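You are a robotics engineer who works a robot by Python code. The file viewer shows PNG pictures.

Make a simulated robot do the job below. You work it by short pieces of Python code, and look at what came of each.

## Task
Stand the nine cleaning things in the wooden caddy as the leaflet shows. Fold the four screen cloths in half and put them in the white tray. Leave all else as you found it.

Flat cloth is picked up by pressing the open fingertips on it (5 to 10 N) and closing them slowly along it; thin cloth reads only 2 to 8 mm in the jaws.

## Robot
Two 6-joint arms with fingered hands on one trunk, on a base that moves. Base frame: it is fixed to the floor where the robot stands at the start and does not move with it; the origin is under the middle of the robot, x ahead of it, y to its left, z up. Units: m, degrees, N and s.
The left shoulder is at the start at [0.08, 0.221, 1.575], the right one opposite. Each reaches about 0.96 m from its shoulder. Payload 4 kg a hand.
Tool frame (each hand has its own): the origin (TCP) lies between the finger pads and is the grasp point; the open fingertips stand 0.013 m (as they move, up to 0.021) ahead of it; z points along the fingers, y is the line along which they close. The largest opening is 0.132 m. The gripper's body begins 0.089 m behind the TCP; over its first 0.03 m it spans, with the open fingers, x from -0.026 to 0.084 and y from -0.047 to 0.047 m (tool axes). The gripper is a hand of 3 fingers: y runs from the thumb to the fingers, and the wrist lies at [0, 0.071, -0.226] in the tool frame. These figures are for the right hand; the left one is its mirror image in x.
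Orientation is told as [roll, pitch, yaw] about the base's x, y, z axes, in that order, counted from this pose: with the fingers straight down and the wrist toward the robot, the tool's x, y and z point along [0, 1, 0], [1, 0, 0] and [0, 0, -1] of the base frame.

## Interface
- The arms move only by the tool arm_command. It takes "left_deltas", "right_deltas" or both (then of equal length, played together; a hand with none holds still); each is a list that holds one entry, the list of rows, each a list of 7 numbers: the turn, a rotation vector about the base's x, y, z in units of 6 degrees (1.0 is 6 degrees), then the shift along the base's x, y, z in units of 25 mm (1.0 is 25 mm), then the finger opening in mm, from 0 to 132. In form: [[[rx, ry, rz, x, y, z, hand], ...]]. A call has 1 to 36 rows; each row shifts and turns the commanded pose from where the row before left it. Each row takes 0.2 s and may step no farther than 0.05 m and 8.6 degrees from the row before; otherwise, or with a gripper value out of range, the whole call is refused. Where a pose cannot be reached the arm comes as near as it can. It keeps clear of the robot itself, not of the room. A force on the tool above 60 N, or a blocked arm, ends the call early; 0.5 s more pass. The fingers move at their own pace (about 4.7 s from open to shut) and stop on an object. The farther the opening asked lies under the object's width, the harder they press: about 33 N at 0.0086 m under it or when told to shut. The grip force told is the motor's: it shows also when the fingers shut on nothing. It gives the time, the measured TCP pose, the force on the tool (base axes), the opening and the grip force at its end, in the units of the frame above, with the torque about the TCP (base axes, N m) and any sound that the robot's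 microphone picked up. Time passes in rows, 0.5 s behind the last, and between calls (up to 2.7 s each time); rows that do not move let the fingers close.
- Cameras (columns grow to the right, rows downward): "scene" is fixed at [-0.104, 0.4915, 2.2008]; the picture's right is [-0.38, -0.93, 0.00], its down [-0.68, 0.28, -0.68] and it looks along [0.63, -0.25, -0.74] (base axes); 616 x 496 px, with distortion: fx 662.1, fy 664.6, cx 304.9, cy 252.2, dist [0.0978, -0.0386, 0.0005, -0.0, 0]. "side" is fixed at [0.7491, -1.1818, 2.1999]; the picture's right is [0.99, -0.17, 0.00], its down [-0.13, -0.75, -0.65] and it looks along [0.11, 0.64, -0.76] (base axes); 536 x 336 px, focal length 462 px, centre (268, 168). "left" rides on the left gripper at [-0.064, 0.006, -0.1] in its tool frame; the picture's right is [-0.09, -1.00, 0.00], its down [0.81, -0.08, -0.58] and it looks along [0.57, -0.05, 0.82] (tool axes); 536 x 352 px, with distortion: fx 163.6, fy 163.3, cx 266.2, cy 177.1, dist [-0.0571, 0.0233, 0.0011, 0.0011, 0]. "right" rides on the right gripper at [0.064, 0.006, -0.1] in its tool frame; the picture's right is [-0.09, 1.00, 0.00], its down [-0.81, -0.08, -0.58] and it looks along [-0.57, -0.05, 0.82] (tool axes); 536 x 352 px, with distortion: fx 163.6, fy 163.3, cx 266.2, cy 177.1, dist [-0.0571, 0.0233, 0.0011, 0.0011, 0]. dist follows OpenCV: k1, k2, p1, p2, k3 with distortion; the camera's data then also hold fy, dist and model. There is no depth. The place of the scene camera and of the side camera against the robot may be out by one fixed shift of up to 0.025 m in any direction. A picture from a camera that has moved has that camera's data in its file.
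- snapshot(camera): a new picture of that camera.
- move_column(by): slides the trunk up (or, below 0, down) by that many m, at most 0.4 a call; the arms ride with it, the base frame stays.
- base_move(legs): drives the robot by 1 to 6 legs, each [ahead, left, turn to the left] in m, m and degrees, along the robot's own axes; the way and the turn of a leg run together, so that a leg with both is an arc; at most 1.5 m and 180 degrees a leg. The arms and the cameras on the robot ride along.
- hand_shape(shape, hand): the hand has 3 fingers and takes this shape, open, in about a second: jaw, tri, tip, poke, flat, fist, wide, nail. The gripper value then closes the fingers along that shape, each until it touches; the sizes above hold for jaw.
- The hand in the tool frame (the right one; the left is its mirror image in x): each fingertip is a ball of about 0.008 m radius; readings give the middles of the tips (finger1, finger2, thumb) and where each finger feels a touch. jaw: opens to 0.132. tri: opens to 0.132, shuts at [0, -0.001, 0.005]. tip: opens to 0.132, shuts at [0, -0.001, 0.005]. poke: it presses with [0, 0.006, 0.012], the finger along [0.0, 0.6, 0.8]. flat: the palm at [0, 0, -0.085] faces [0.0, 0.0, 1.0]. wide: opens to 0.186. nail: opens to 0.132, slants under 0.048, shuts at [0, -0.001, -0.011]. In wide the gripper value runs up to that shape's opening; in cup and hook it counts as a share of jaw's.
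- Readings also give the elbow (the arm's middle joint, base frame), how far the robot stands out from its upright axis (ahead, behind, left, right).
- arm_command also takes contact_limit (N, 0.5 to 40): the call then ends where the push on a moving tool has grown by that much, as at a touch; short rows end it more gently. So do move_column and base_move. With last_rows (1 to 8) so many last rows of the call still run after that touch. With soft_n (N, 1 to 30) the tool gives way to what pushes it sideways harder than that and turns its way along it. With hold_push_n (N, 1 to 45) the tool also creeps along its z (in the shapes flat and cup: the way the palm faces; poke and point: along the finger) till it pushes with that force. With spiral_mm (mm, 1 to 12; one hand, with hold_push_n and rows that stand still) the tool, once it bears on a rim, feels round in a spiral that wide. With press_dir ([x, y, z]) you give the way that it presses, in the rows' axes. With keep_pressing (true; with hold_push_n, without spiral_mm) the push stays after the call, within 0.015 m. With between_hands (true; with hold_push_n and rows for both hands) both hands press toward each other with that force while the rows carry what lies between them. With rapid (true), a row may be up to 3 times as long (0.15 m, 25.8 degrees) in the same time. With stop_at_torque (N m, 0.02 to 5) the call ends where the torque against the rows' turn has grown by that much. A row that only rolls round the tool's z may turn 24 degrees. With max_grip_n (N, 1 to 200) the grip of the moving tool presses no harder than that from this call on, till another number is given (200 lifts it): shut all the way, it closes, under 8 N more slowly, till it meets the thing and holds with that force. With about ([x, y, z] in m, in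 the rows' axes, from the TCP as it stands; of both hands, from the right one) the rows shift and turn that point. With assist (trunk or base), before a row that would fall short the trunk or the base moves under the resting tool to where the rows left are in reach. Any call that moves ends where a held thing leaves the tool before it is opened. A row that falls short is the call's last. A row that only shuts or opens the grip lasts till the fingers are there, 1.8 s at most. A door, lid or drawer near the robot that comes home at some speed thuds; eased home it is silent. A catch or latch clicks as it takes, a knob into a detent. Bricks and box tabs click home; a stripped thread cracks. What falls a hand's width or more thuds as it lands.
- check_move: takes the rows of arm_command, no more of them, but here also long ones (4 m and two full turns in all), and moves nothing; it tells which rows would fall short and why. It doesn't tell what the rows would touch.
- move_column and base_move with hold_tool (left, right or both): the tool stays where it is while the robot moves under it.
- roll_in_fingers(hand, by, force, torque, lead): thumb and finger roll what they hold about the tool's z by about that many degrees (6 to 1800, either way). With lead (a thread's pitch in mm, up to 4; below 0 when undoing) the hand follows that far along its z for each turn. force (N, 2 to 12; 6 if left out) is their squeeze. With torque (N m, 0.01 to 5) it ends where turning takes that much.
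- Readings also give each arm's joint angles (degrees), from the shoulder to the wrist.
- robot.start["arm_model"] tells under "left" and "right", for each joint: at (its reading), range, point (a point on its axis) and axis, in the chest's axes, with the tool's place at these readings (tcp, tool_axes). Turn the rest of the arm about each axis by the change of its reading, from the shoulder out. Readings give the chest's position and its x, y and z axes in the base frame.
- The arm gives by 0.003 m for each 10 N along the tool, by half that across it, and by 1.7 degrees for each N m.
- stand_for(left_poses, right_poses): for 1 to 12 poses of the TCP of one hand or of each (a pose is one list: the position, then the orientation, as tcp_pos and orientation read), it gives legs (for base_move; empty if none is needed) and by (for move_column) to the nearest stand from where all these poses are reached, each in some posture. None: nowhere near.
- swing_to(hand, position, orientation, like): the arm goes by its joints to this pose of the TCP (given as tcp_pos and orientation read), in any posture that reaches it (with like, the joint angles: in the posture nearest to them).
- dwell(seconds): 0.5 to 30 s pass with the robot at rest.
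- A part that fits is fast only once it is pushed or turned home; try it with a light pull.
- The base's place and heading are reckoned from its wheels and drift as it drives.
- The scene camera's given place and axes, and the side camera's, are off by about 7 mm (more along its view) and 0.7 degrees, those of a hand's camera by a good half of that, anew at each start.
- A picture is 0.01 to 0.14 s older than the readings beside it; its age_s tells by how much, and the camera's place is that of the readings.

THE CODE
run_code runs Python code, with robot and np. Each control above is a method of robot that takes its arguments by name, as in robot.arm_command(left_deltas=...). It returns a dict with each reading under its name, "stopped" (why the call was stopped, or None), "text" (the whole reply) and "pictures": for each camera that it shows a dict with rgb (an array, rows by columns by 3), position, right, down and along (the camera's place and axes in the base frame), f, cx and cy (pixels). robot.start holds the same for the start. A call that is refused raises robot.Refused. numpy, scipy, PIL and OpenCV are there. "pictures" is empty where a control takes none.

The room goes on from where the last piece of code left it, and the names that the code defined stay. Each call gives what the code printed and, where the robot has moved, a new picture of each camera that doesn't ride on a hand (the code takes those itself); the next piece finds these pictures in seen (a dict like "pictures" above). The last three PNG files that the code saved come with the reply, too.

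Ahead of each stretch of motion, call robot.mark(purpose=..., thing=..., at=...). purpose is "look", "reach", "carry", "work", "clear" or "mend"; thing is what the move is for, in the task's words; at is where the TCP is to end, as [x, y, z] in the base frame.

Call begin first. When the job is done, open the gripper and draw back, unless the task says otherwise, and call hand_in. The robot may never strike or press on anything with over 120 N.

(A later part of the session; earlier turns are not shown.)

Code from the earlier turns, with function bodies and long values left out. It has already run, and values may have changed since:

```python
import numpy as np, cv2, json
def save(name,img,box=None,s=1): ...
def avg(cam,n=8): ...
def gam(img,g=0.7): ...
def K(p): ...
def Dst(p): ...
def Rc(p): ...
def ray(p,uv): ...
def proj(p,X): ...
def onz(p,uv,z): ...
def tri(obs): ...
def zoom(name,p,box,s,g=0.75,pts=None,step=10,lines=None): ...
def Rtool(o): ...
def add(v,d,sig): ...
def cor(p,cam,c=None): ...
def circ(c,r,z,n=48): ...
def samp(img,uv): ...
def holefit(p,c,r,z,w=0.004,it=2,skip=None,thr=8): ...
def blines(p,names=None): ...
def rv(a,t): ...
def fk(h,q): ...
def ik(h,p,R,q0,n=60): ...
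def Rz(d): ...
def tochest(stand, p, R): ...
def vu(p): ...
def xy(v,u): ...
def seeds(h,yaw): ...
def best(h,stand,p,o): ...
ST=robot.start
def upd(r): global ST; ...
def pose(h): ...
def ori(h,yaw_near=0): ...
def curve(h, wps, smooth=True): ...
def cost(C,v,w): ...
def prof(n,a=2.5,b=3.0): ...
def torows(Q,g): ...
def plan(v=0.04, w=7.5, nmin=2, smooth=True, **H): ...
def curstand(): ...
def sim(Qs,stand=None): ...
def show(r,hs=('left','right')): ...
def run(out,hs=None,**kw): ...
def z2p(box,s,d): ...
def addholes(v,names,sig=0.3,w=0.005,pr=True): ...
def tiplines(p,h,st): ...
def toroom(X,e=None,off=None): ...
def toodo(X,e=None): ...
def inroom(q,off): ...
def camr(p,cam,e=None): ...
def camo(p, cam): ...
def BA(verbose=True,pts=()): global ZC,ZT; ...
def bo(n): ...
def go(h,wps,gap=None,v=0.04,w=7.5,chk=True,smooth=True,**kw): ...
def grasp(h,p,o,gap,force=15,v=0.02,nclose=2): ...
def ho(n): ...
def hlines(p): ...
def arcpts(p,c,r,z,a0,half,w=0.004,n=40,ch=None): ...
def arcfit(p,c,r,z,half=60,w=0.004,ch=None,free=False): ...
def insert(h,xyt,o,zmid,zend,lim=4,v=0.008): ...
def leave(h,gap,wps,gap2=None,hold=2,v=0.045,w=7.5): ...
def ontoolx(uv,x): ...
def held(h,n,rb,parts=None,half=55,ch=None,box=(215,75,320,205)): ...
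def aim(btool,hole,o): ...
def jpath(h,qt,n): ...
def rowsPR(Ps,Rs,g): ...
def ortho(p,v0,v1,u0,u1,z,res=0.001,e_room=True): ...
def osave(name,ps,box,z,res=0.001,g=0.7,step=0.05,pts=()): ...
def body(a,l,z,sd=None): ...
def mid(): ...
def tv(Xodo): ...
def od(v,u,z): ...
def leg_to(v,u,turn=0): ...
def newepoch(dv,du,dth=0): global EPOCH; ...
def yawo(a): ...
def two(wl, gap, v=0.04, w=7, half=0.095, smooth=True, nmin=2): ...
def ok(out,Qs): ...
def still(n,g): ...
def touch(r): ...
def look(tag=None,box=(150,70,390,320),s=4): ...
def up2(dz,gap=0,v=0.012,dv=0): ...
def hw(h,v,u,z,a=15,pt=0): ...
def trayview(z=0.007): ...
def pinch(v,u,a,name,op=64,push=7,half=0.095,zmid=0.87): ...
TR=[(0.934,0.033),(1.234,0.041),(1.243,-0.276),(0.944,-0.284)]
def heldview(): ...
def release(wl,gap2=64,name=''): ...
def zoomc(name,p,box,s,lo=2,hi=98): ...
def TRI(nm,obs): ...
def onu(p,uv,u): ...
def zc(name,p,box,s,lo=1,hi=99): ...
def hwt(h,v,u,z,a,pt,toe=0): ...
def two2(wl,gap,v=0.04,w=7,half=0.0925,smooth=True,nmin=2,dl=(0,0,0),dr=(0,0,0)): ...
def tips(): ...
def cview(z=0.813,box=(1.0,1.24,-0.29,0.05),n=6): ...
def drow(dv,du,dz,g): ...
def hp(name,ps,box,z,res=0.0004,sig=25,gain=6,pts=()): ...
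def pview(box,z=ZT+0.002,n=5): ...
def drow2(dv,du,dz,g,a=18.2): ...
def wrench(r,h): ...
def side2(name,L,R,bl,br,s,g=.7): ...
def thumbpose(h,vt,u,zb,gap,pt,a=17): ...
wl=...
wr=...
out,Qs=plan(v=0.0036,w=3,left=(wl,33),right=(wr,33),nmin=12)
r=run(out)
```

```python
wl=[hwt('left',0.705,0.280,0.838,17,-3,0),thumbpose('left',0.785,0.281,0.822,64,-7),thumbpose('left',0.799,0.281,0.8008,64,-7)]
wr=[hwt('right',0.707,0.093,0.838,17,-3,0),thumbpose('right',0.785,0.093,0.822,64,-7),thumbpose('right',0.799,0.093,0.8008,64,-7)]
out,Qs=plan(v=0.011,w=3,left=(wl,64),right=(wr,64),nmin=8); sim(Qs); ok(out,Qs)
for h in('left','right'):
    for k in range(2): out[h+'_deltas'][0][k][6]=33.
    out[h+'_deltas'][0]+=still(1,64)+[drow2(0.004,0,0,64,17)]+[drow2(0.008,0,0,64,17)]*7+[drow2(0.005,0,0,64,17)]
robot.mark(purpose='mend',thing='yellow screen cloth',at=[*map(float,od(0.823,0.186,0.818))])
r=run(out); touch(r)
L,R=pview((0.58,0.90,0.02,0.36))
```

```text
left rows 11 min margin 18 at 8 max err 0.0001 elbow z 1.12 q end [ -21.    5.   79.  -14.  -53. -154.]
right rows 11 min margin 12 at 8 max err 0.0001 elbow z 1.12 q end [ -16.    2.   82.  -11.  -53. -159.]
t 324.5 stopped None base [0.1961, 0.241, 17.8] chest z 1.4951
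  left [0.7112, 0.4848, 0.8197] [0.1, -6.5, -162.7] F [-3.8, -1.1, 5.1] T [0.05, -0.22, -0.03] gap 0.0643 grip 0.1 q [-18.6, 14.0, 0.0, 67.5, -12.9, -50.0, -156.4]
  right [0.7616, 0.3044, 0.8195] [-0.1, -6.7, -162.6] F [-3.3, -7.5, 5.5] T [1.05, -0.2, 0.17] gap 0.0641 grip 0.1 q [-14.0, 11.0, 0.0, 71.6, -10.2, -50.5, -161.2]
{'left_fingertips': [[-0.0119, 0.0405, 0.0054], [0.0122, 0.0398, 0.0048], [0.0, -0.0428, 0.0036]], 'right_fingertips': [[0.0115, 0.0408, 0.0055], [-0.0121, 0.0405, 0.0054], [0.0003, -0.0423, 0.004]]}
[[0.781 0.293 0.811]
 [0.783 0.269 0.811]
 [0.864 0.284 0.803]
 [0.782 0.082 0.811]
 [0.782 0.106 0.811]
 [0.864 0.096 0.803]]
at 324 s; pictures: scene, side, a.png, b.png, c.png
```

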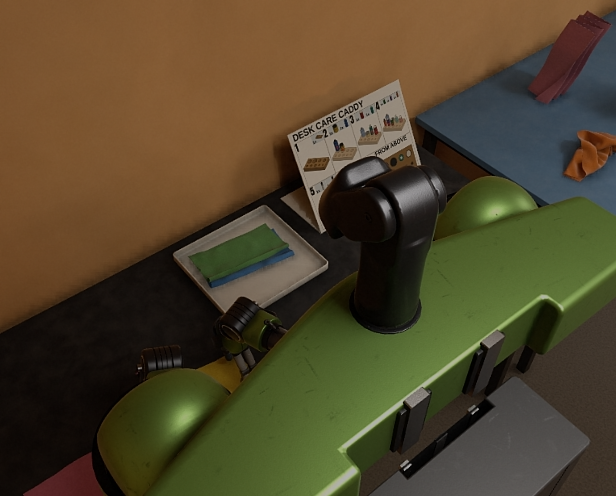

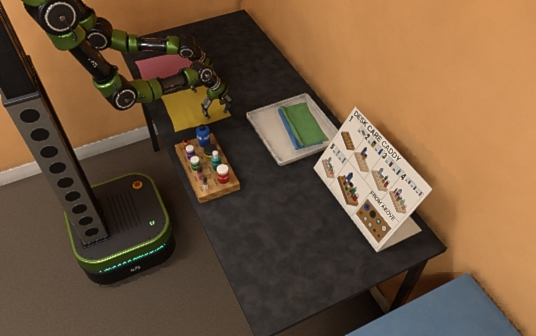

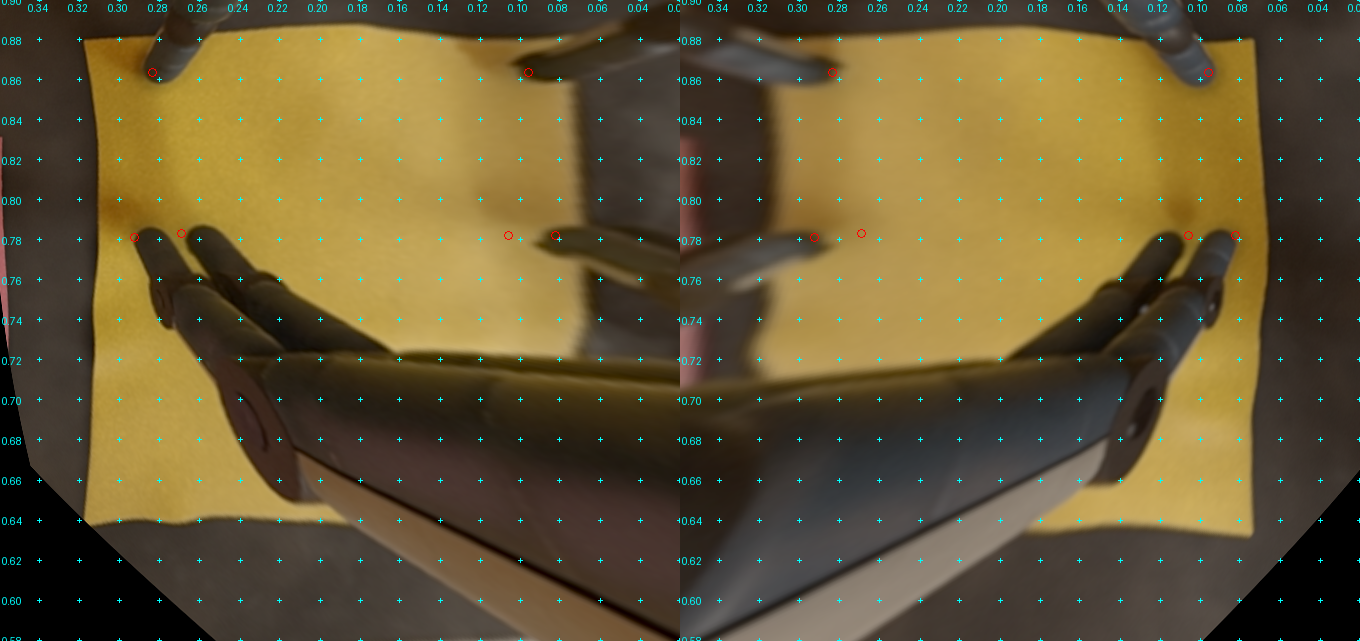

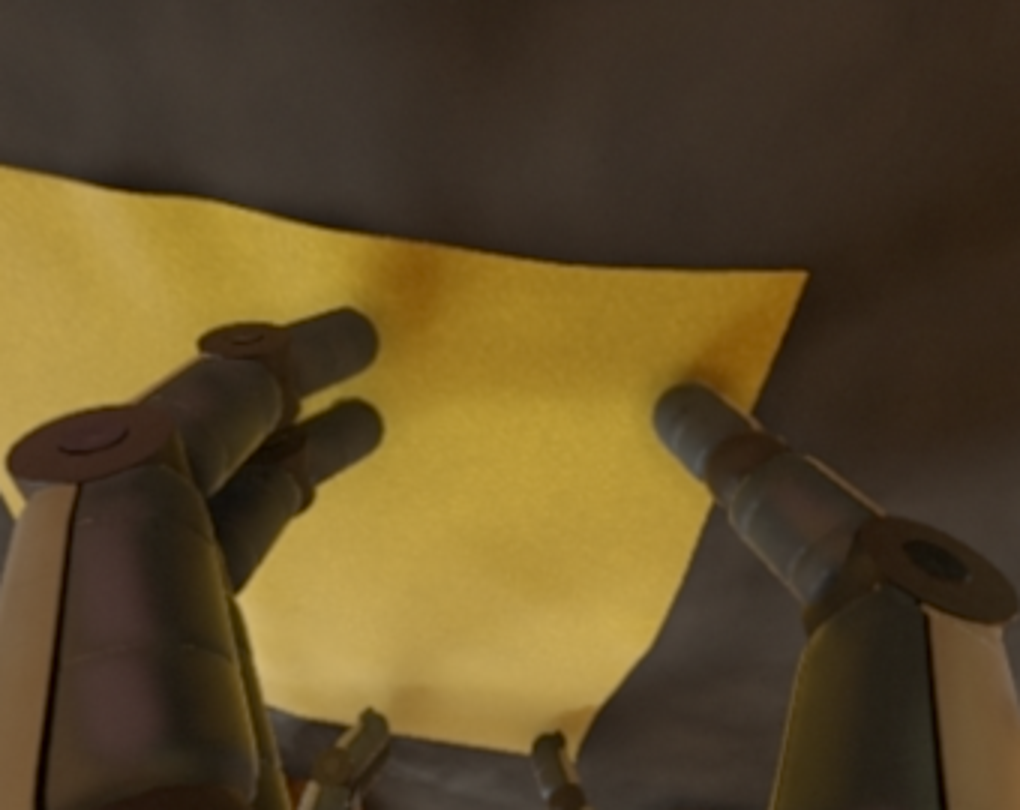

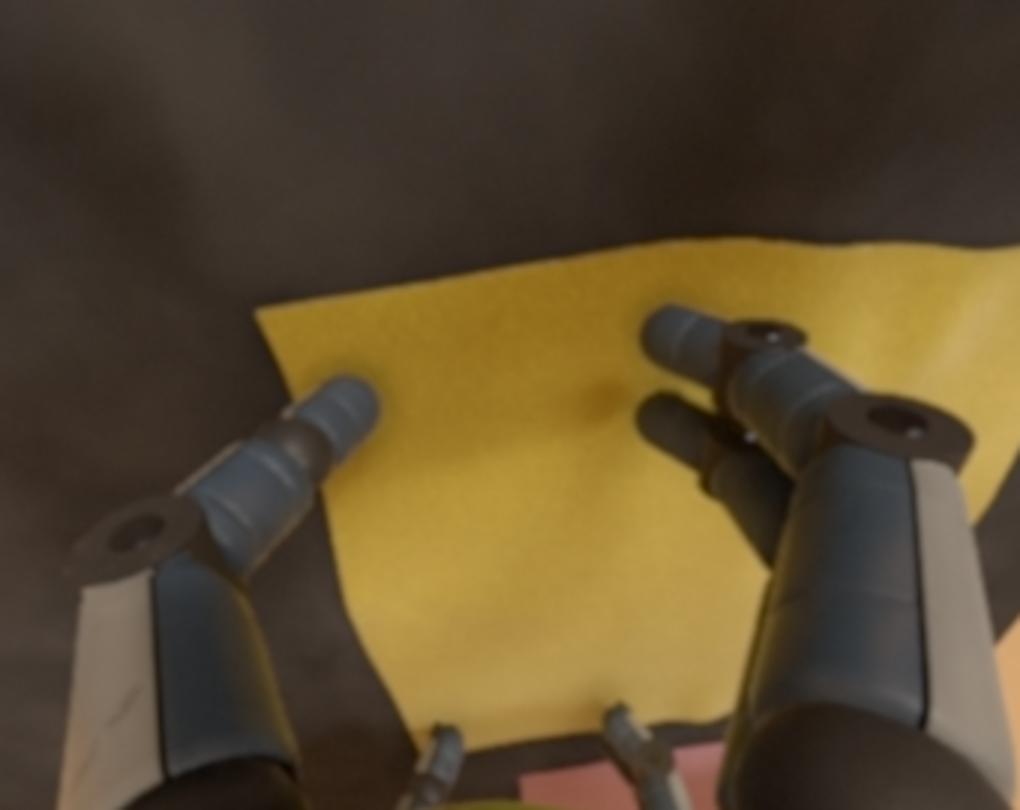

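```python
A=14.6
wl=[hwt('left',0.818,0.282,0.829,16.5,-6,0),hwt('left',0.775,0.2825,0.832,15,-2,0),hwt('left',0.757,0.2825,0.8185,A,-1,0)]
wr=[hwt('right',0.818,0.094,0.829,16.5,-6,0),hwt('right',0.773,0.0945,0.832,15,-2,0),hwt('right',0.7555,0.0945,0.8185,A,-1,0)]
out,Qs=plan(v=0.013,w=3,left=(wl,66),right=(wr,66),nmin=8); sim(Qs); ok(out,Qs)
for h in('left','right'): out[h+'_deltas'][0]+=still(2,66)
robot.mark(purpose='reach',thing='yellow screen cloth',at=[*map(float,od(0.756,0.1885,0.815))])
r0=run(out)
BASE={h:(np.array(r0[h+'_mean force']),np.array(r0[h+'_torque'])) for h in('left','right')}
def load(r):
    o={}
    for h in('left','right'):
        p,Rm=pose(h); fw=-Rm[:,1].copy(); fw[2]=0; fw/=np.linalg.norm(fw); lat=np.cross([0,0,1],fw)
        F=np.array(r[h+'_contact_force'])-BASE[h][0]; Tq=np.array(r[h+'_torque'])-BASE[h][1]
        tp=np.array(ST[h+'_fingertips']); af=tp[:2,1].mean(); at=-tp[2,1]
        M=-(Tq@lat)-0.013*(F@fw)   # = Nt*at-Nf*af
        Nt=(M+F[2]*af)/(at+af); o[h]=(Nt,F[2]-Nt)
        print(h,'N thumb %.1f fingers %.1f  Fv %.1f  tips y %s z %s'%(Nt,F[2]-Nt,F@fw,tp[:,1].round(4),tp[:,2].round(4)))
    return o
rows=[drow(0,0,-0.0017,66)]*2+still(4,66)
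r=run({'left_deltas':[rows],'right_deltas':[rows]},hold_push_n=7); load(r); print(tips())
```

```text
left rows 9 min margin 15 at 2 max err 0.0001 elbow z 1.12 q end [ -22.    1.   82.  -16.  -47. -154.]
right rows 9 min margin 10 at 0 max err 0.0001 elbow z 1.12 q end [ -18.   -2.   86.  -17.  -48. -152.]
t 326.7 stopped None base [0.1961, 0.241, 17.8] chest z 1.4951
  left [0.6491, 0.4682, 0.8173] [0.0, -1.3, -165.0] F [0.1, 0.0, 0.2] T [0.01, 0.02, -0.01] gap 0.0655 grip 0.0 q [-21.9, 0.6, 0.0, 83.1, -16.1, -47.6, -154.0]
  right [0.6983, 0.286, 0.8176] [0.0, -1.3, -164.8] F [0.4, -6.3, 1.4] T [0.95, 0.1, 0.24] gap 0.066 grip 0.0 q [-18.2, -2.2, 0.0, 86.2, -17.3, -48.4, -151.8]
t 328.5 stopped None base [0.1961, 0.241, 17.8] chest z 1.4952
  left [0.6499, 0.4683, 0.8149] [-0.1, -0.8, -165.0] F [-2.1, 1.2, 8.5] T [0.11, -0.14, -0.01] gap 0.0648 grip 0.0 q [-22.0, 0.8, 0.0, 82.3, -16.7, -46.6, -153.4]
  right [0.6984, 0.2858, 0.815] [0.0, -0.8, -164.9] F [-0.6, -7.1, 7.0] T [1.03, -0.19, 0.22] gap 0.0655 grip 0.0 q [-18.2, -2.2, 0.0, 85.6, -17.8, -47.5, -151.3]
left N thumb 6.5 fingers 1.9  Fv -1.7  tips y [ 0.0402  0.0398 -0.0428] z [0.0065 0.0048 0.0036]
right N thumb 6.6 fingers -0.9  Fv -1.2  tips y [ 0.0408  0.0414 -0.0423] z [0.0056 0.006  0.004 ]
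[[0.719 0.296 0.801]
 [0.719 0.271 0.803]
 [0.801 0.283 0.803]
 [0.716 0.082 0.802]
 [0.716 0.106 0.802]
 [0.799 0.094 0.802]]
at 329 s; pictures: scene, side
```

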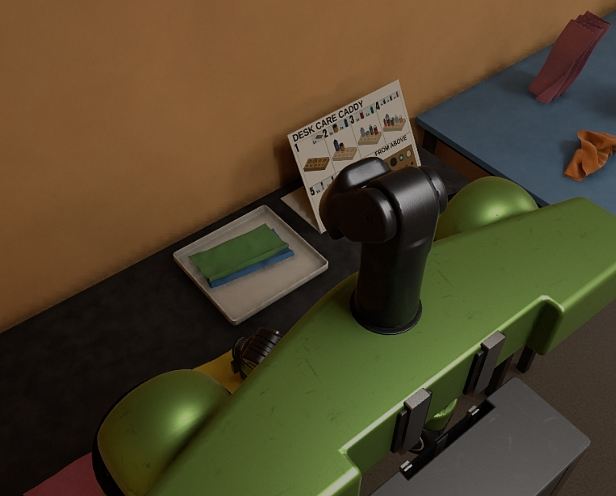

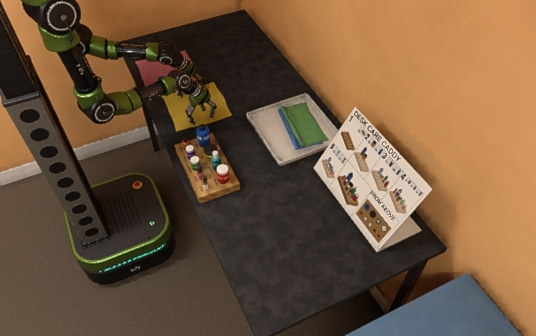

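```python
def prow(dp,dv,dz,g,a=None):
    a=A if a is None else a
    rw=drow2(dv,0,dz,g,a); lat=Rz(yawo(a))@np.array([0,1,0]); rw[:3]=[*map(float,-dp*lat/6)]; return rw
rl=[prow(0.45,0,0,66)]+still(1,66); rr=[prow(0.75,0,0,66)]+still(1,66)
for g in(62,58,54,50,46): rl+=still(1,g); rr+=still(1,g)
r=run({'left_deltas':[rl],'right_deltas':[rr]},hold_push_n=7.5); load(r)
L,R=pview((0.60,0.90,0.02,0.36))
```

```text
t 332.4 stopped None base [0.1961, 0.241, 17.8] chest z 1.4952
  left [0.6494, 0.4679, 0.8133] [0.0, -0.4, -164.9] F [-2.0, -0.5, 10.2] T [0.03, 0.05, 0.0] gap 0.0216 grip 0.8 q [-22.0, 0.7, 0.0, 82.0, -17.0, -46.0, -153.0]
  right [0.6973, 0.2856, 0.814] [0.0, -0.6, -164.9] F [-1.3, -7.0, 9.1] T [0.94, 0.1, 0.22] gap 0.0286 grip 0.7 q [-18.3, -2.3, 0.0, 85.5, -18.1, -47.2, -150.8]
left N thumb 5.6 fingers 4.6  Fv -2.1  tips y [ 0.0158  0.0167 -0.0138] z [0.0043 0.0044 0.0014]
right N thumb 4.6 fingers 3.2  Fv -1.9  tips y [ 0.0221  0.0197 -0.0194] z [0.004  0.004  0.0036]
[[0.742 0.295 0.801]
 [0.741 0.271 0.801]
 [0.772 0.283 0.804]
 [0.734 0.082 0.802]
 [0.736 0.107 0.802]
 [0.775 0.095 0.802]]
at 332 s; pictures: scene, side, a.png, b.png, c.png
```

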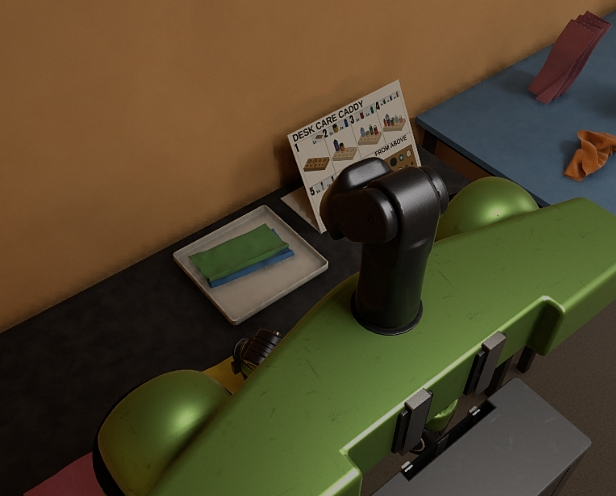

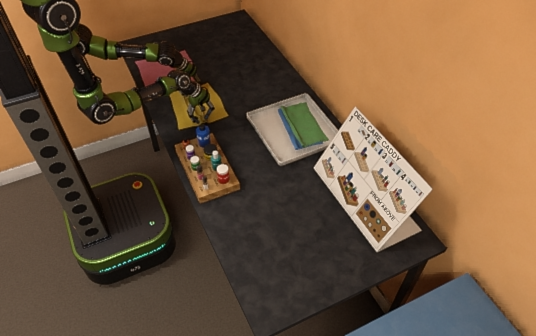

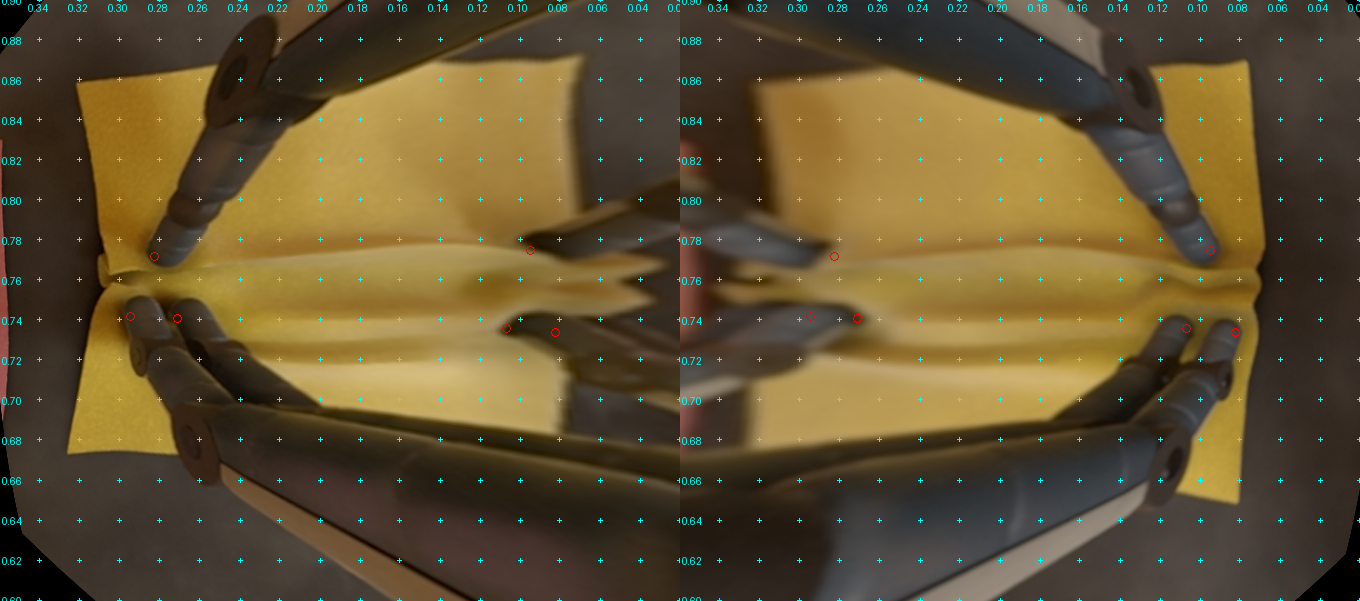

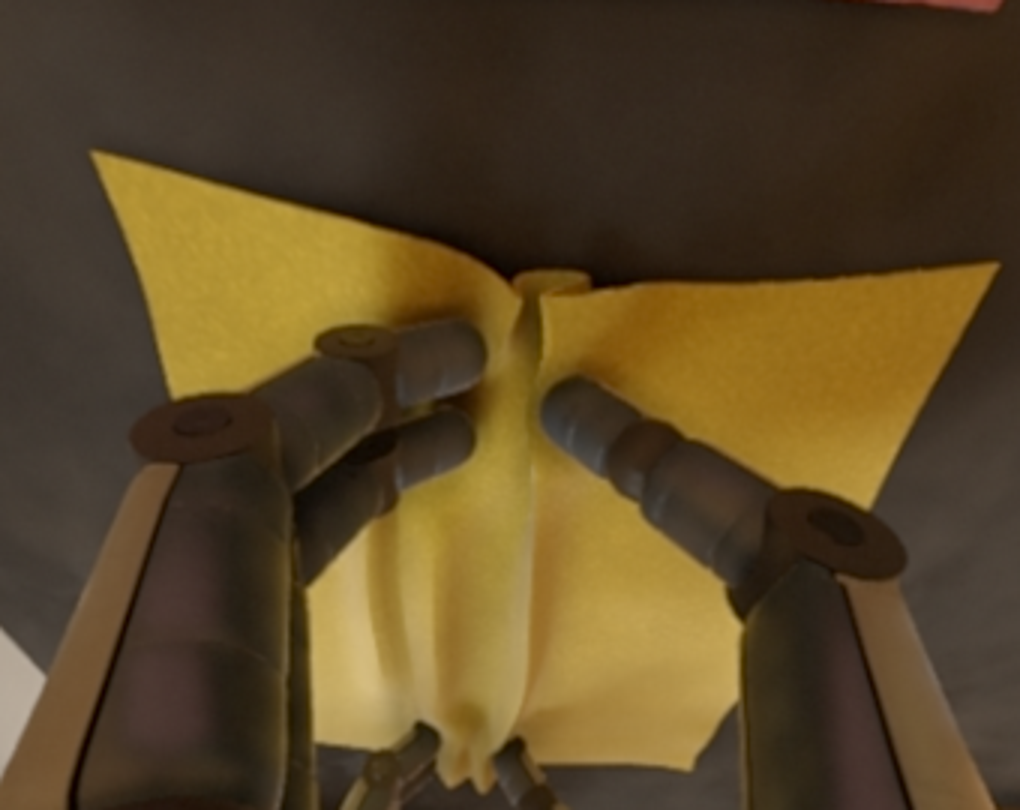

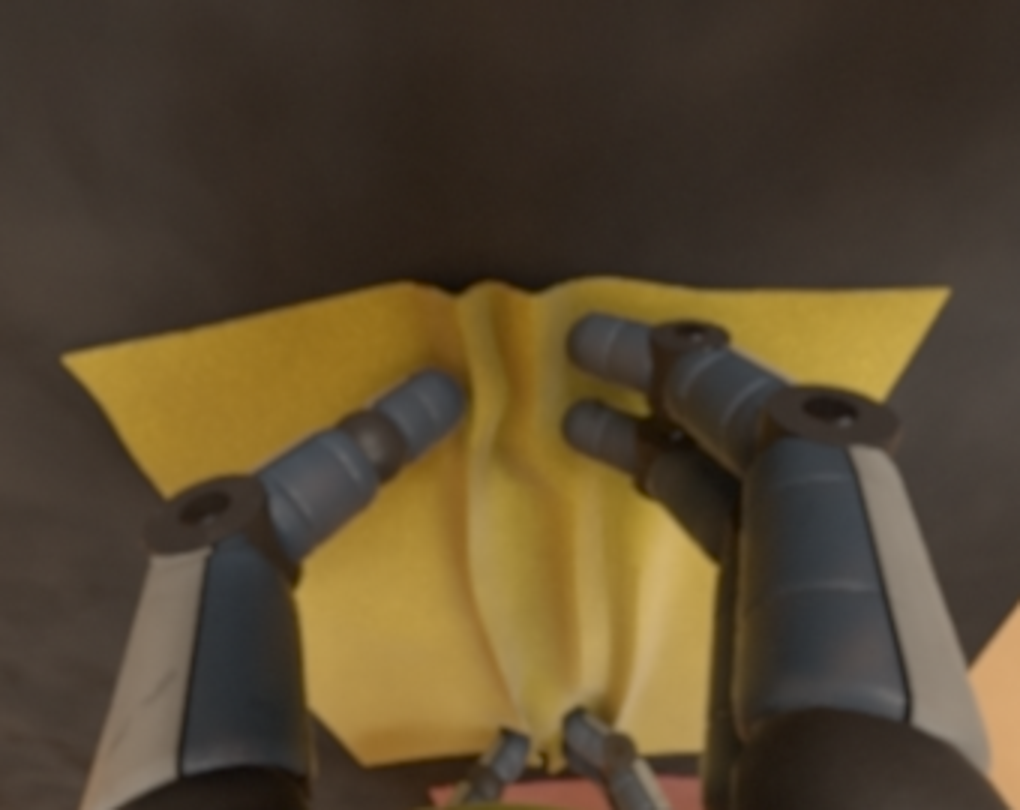

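```python
robot.mark(purpose='work',thing='yellow screen cloth',at=[*map(float,od(0.756,0.1885,0.814))])
rows=still(4,0)
r=run({'left_deltas':[rows],'right_deltas':[rows]},hold_push_n=6); load(r)
L,R=pview((0.60,0.90,0.02,0.36))
side2('b.png',L,R,(235,105,315,205),(221,105,301,205),9)
```

```text
t 334.0 stopped None base [0.1961, 0.241, 17.8] chest z 1.4952
  left [0.6497, 0.4676, 0.813] [-0.1, -0.5, -164.9] F [-1.7, -1.2, 8.4] T [0.01, 0.04, 0.02] gap 0.0125 grip 25.2 q [-22.1, 0.7, 0.0, 81.9, -17.0, -46.1, -152.9]
  right [0.6978, 0.2864, 0.8125] [-0.1, -0.7, -164.8] F [-1.1, -6.6, 7.4] T [1.03, 0.06, 0.3] gap 0.012 grip 25.2 q [-18.3, -2.2, 0.0, 85.1, -18.1, -46.9, -150.8]
left N thumb 5.3 fingers 3.1  Fv -1.9  tips y [ 0.0079  0.0085 -0.0059] z [ 0.0033  0.0019 -0.0008]
right N thumb 8.6 fingers -2.5  Fv -1.6  tips y [ 0.008   0.01   -0.0067] z [ 0.0036  0.0033 -0.0005]
[[0.75  0.295 0.802]
 [0.75  0.27  0.803]
 [0.764 0.282 0.806]
 [0.748 0.083 0.801]
 [0.747 0.107 0.801]
 [0.763 0.094 0.805]]
at 334 s; pictures: scene, side, a.png, c.png, b.png
```

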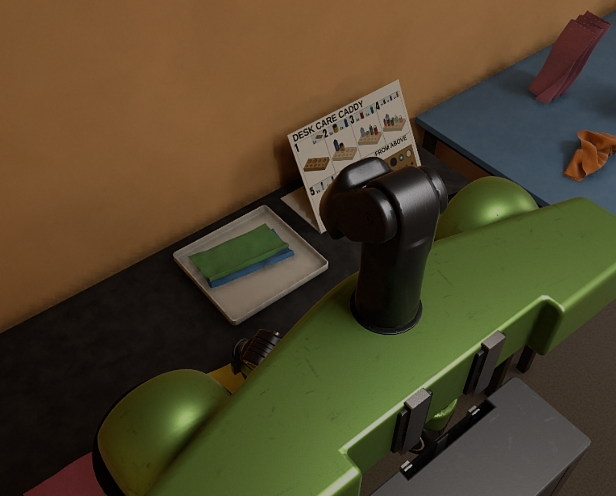

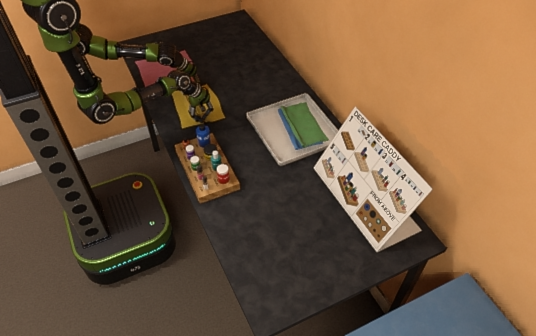

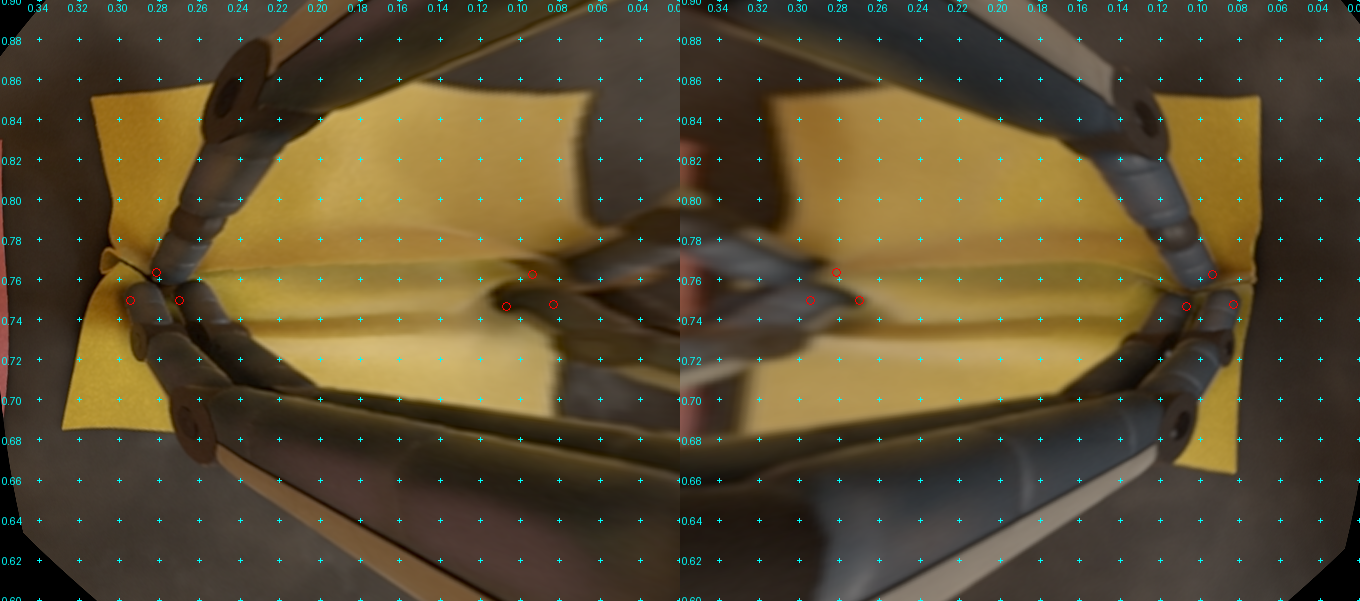

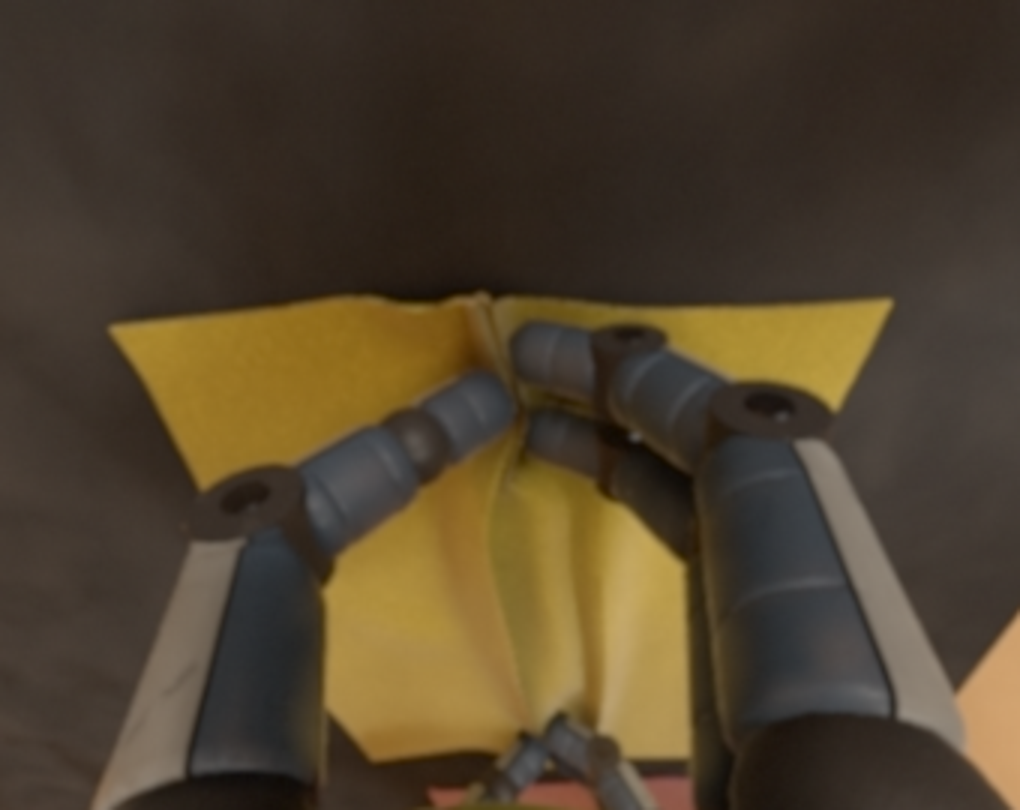

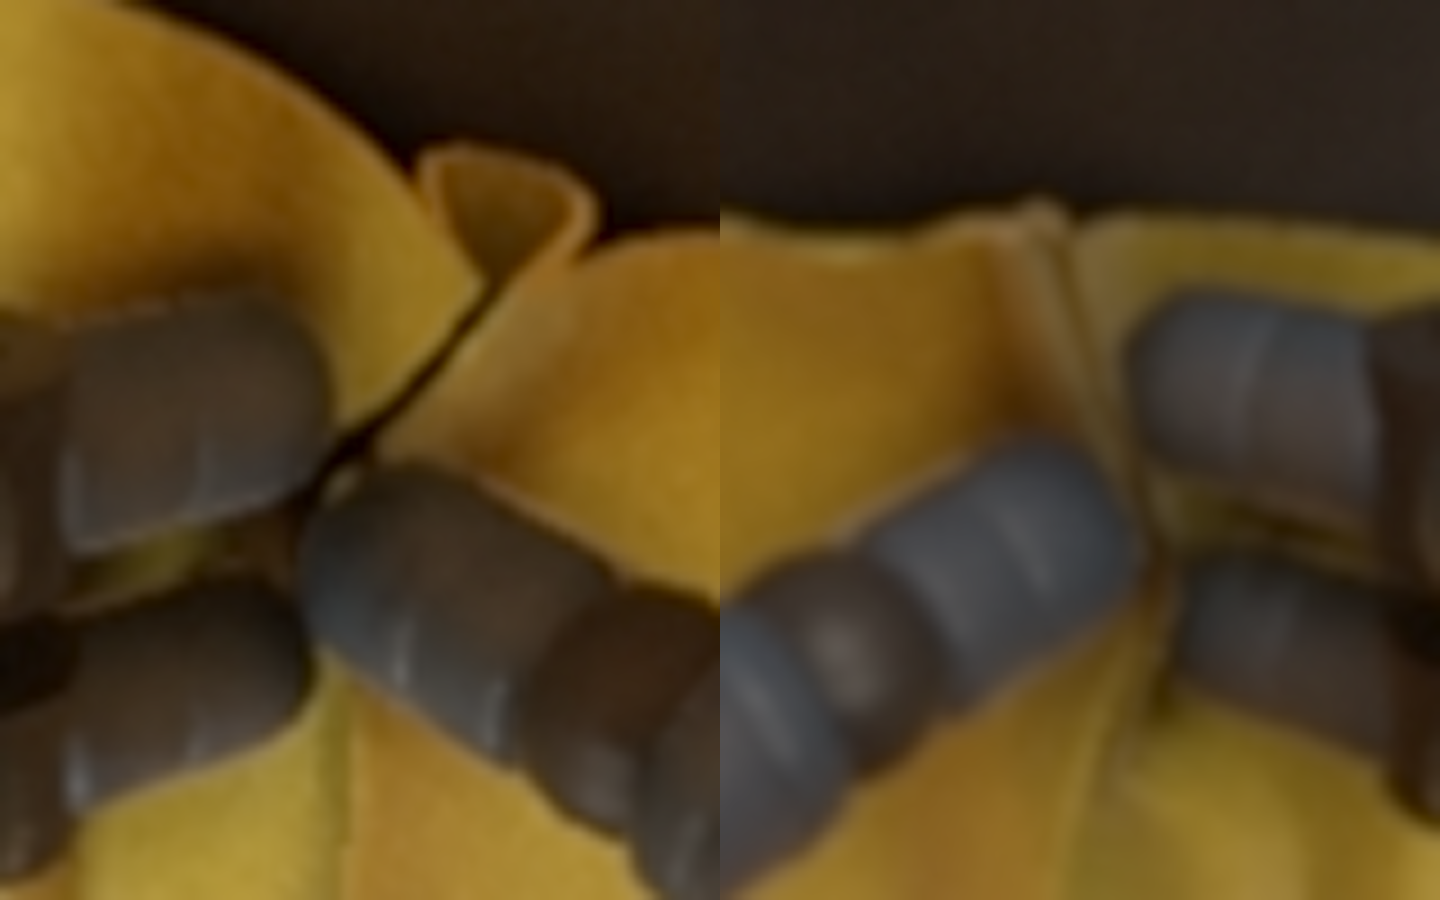

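```python
out,Qs=two([(0.757,0.1885,0.835,14.8,0),(0.765,0.1885,0.88,15.5,4),(0.80,0.1885,0.965,17,10)],0,half=0.094,v=0.016,w=3)
sim(Qs); ok(out,Qs)
robot.mark(purpose='carry',thing='yellow screen cloth',at=[*map(float,od(0.80,0.1885,0.965))])
r=run(out); touch(r)
L=avg('left',8); R=avg('right',8); D=avg('side',8)
zoom('a.png',L,(200,60,340,300),4,g=.7); zoom('b.png',R,(196,60,336,300),4,g=.7); zoom('c.png',D,(160,30,250,130),9,g=.7)
```

```text
left rows 13 min margin 17 at 13 max err 0.0001 elbow z 1.12 q end [ -23.    0.  105.  -20.  -59. -155.]
right rows 13 min margin 12 at 13 max err 0.0001 elbow z 1.12 q end [ -17.   -2.  107.  -16.  -58. -160.]
t 337.2 stopped None base [0.1961, 0.241, 17.8] chest z 1.4951
  left [0.6862, 0.478, 0.9618] [-0.2, 9.9, -162.8] F [0.0, -3.1, -0.5] T [0.13, -0.14, 0.02] gap 0.0072 grip 24.8 q [-22.8, -0.5, 0.0, 105.6, -19.8, -58.9, -154.9]
  right [0.7428, 0.2982, 0.962] [0.2, 9.7, -162.8] F [-0.2, -4.3, 0.4] T [0.9, 0.1, 0.41] gap 0.0108 grip 24.4 q [-17.6, -2.4, 0.0, 107.8, -16.5, -58.2, -159.2]
{'left_fingertips': [[-0.0119, 0.0051, 0.0032], [0.0125, 0.0047, 0.0028], [-0.0004, -0.0042, 0.0005]], 'right_fingertips': [[0.012, 0.008, 0.0036], [-0.0126, 0.0095, 0.0031], [0.0, -0.0062, 0.0006]]}
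at 338 s; pictures: scene, side, a.png, b.png, c.png
```

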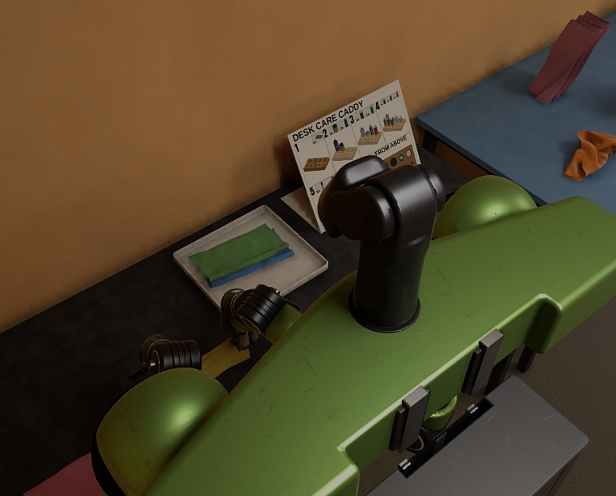

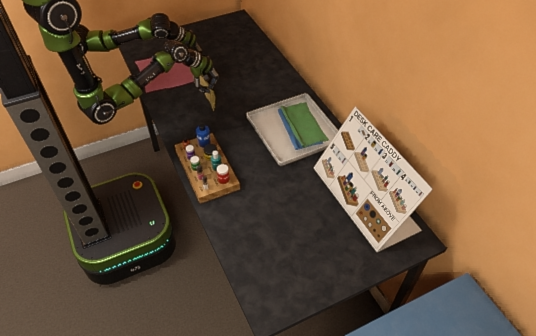

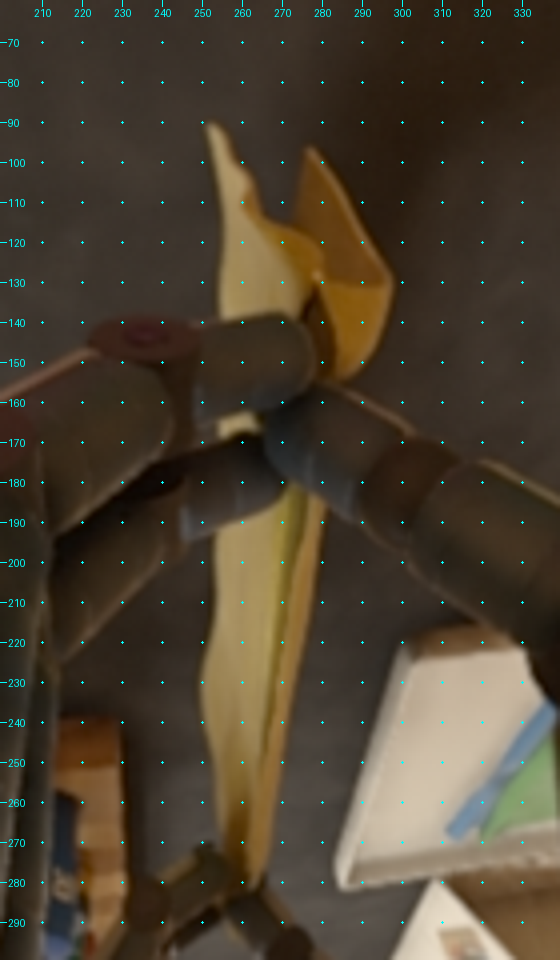

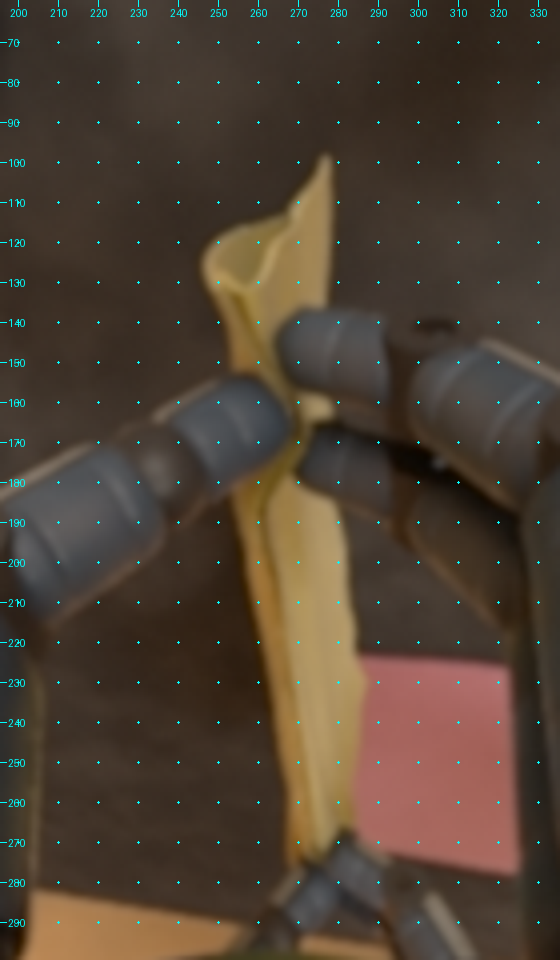

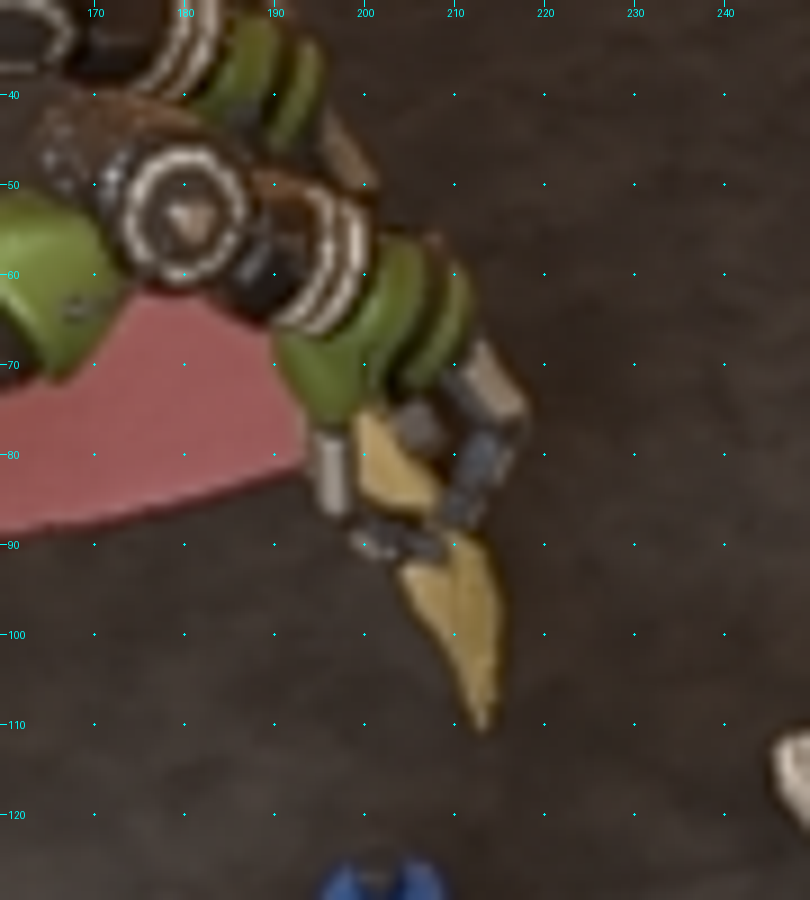

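```python
print(tv(mid()))
lg=leg_to(0.95,-0.128); print(lg)
robot.mark(purpose='carry',thing='yellow screen cloth',at=[*map(float,od(0.99,-0.125,0.828))])
r=upd(robot.base_move(legs=[lg])); show(r,['left','right'])
print(tv(mid()), tv(np.r_[curstand()[:2],0]))
L=avg('left',4); R=avg('right',4); S=avg('scene',4); D=avg('side',4)
print(TR if not isinstance(TR,dict) else {k:np.round(v,4) for k,v in TR.items()})
trp=[vu(p) if len(p)==3 else p for p in (TR.values() if isinstance(TR,dict) else TR)]; print(np.round(trp,4))
osave('a.png',[camr(L,'left'),camr(R,'right')],(0.90,1.27,-0.32,0.07),ZT+0.025,res=0.0005,g=0.7,pts=trp)
osave('b.png',[camr(S,'scene'),camr(D,'side')],(0.90,1.27,-0.32,0.07),ZT+0.025,res=0.0005,g=0.7,pts=trp)
```

```text
[0.79966205 0.18846178]
[0.1371020705653778, -0.3224167824068419, 0.0]
t 340.8 stopped None base [0.4214, -0.0238, 17.8] chest z 1.4951
  left [0.9101, 0.2135, 0.962] [-0.1, 9.9, -162.9] F [0.7, -2.5, 0.4] T [0.05, 0.02, 0.01] gap 0.0072 grip 24.5 q [-22.8, -0.4, 0.0, 105.6, -19.8, -58.9, -154.9]
  right [0.9663, 0.0336, 0.9625] [0.1, 10.1, -162.9] F [0.2, -3.9, 1.1] T [0.84, 0.19, 0.41] gap 0.0108 grip 25.1 q [-17.5, -2.6, 0.0, 108.0, -16.6, -57.8, -159.1]
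[ 0.94493294 -0.12606129] [ 0.40755658 -0.13063463]
[(0.934, 0.033), (1.234, 0.041), (1.243, -0.276), (0.944, -0.284)]
[[ 0.934  0.033]
 [ 1.234  0.041]
 [ 1.243 -0.276]
 [ 0.944 -0.284]]
at 341 s; pictures: scene, side, a.png, b.png
```

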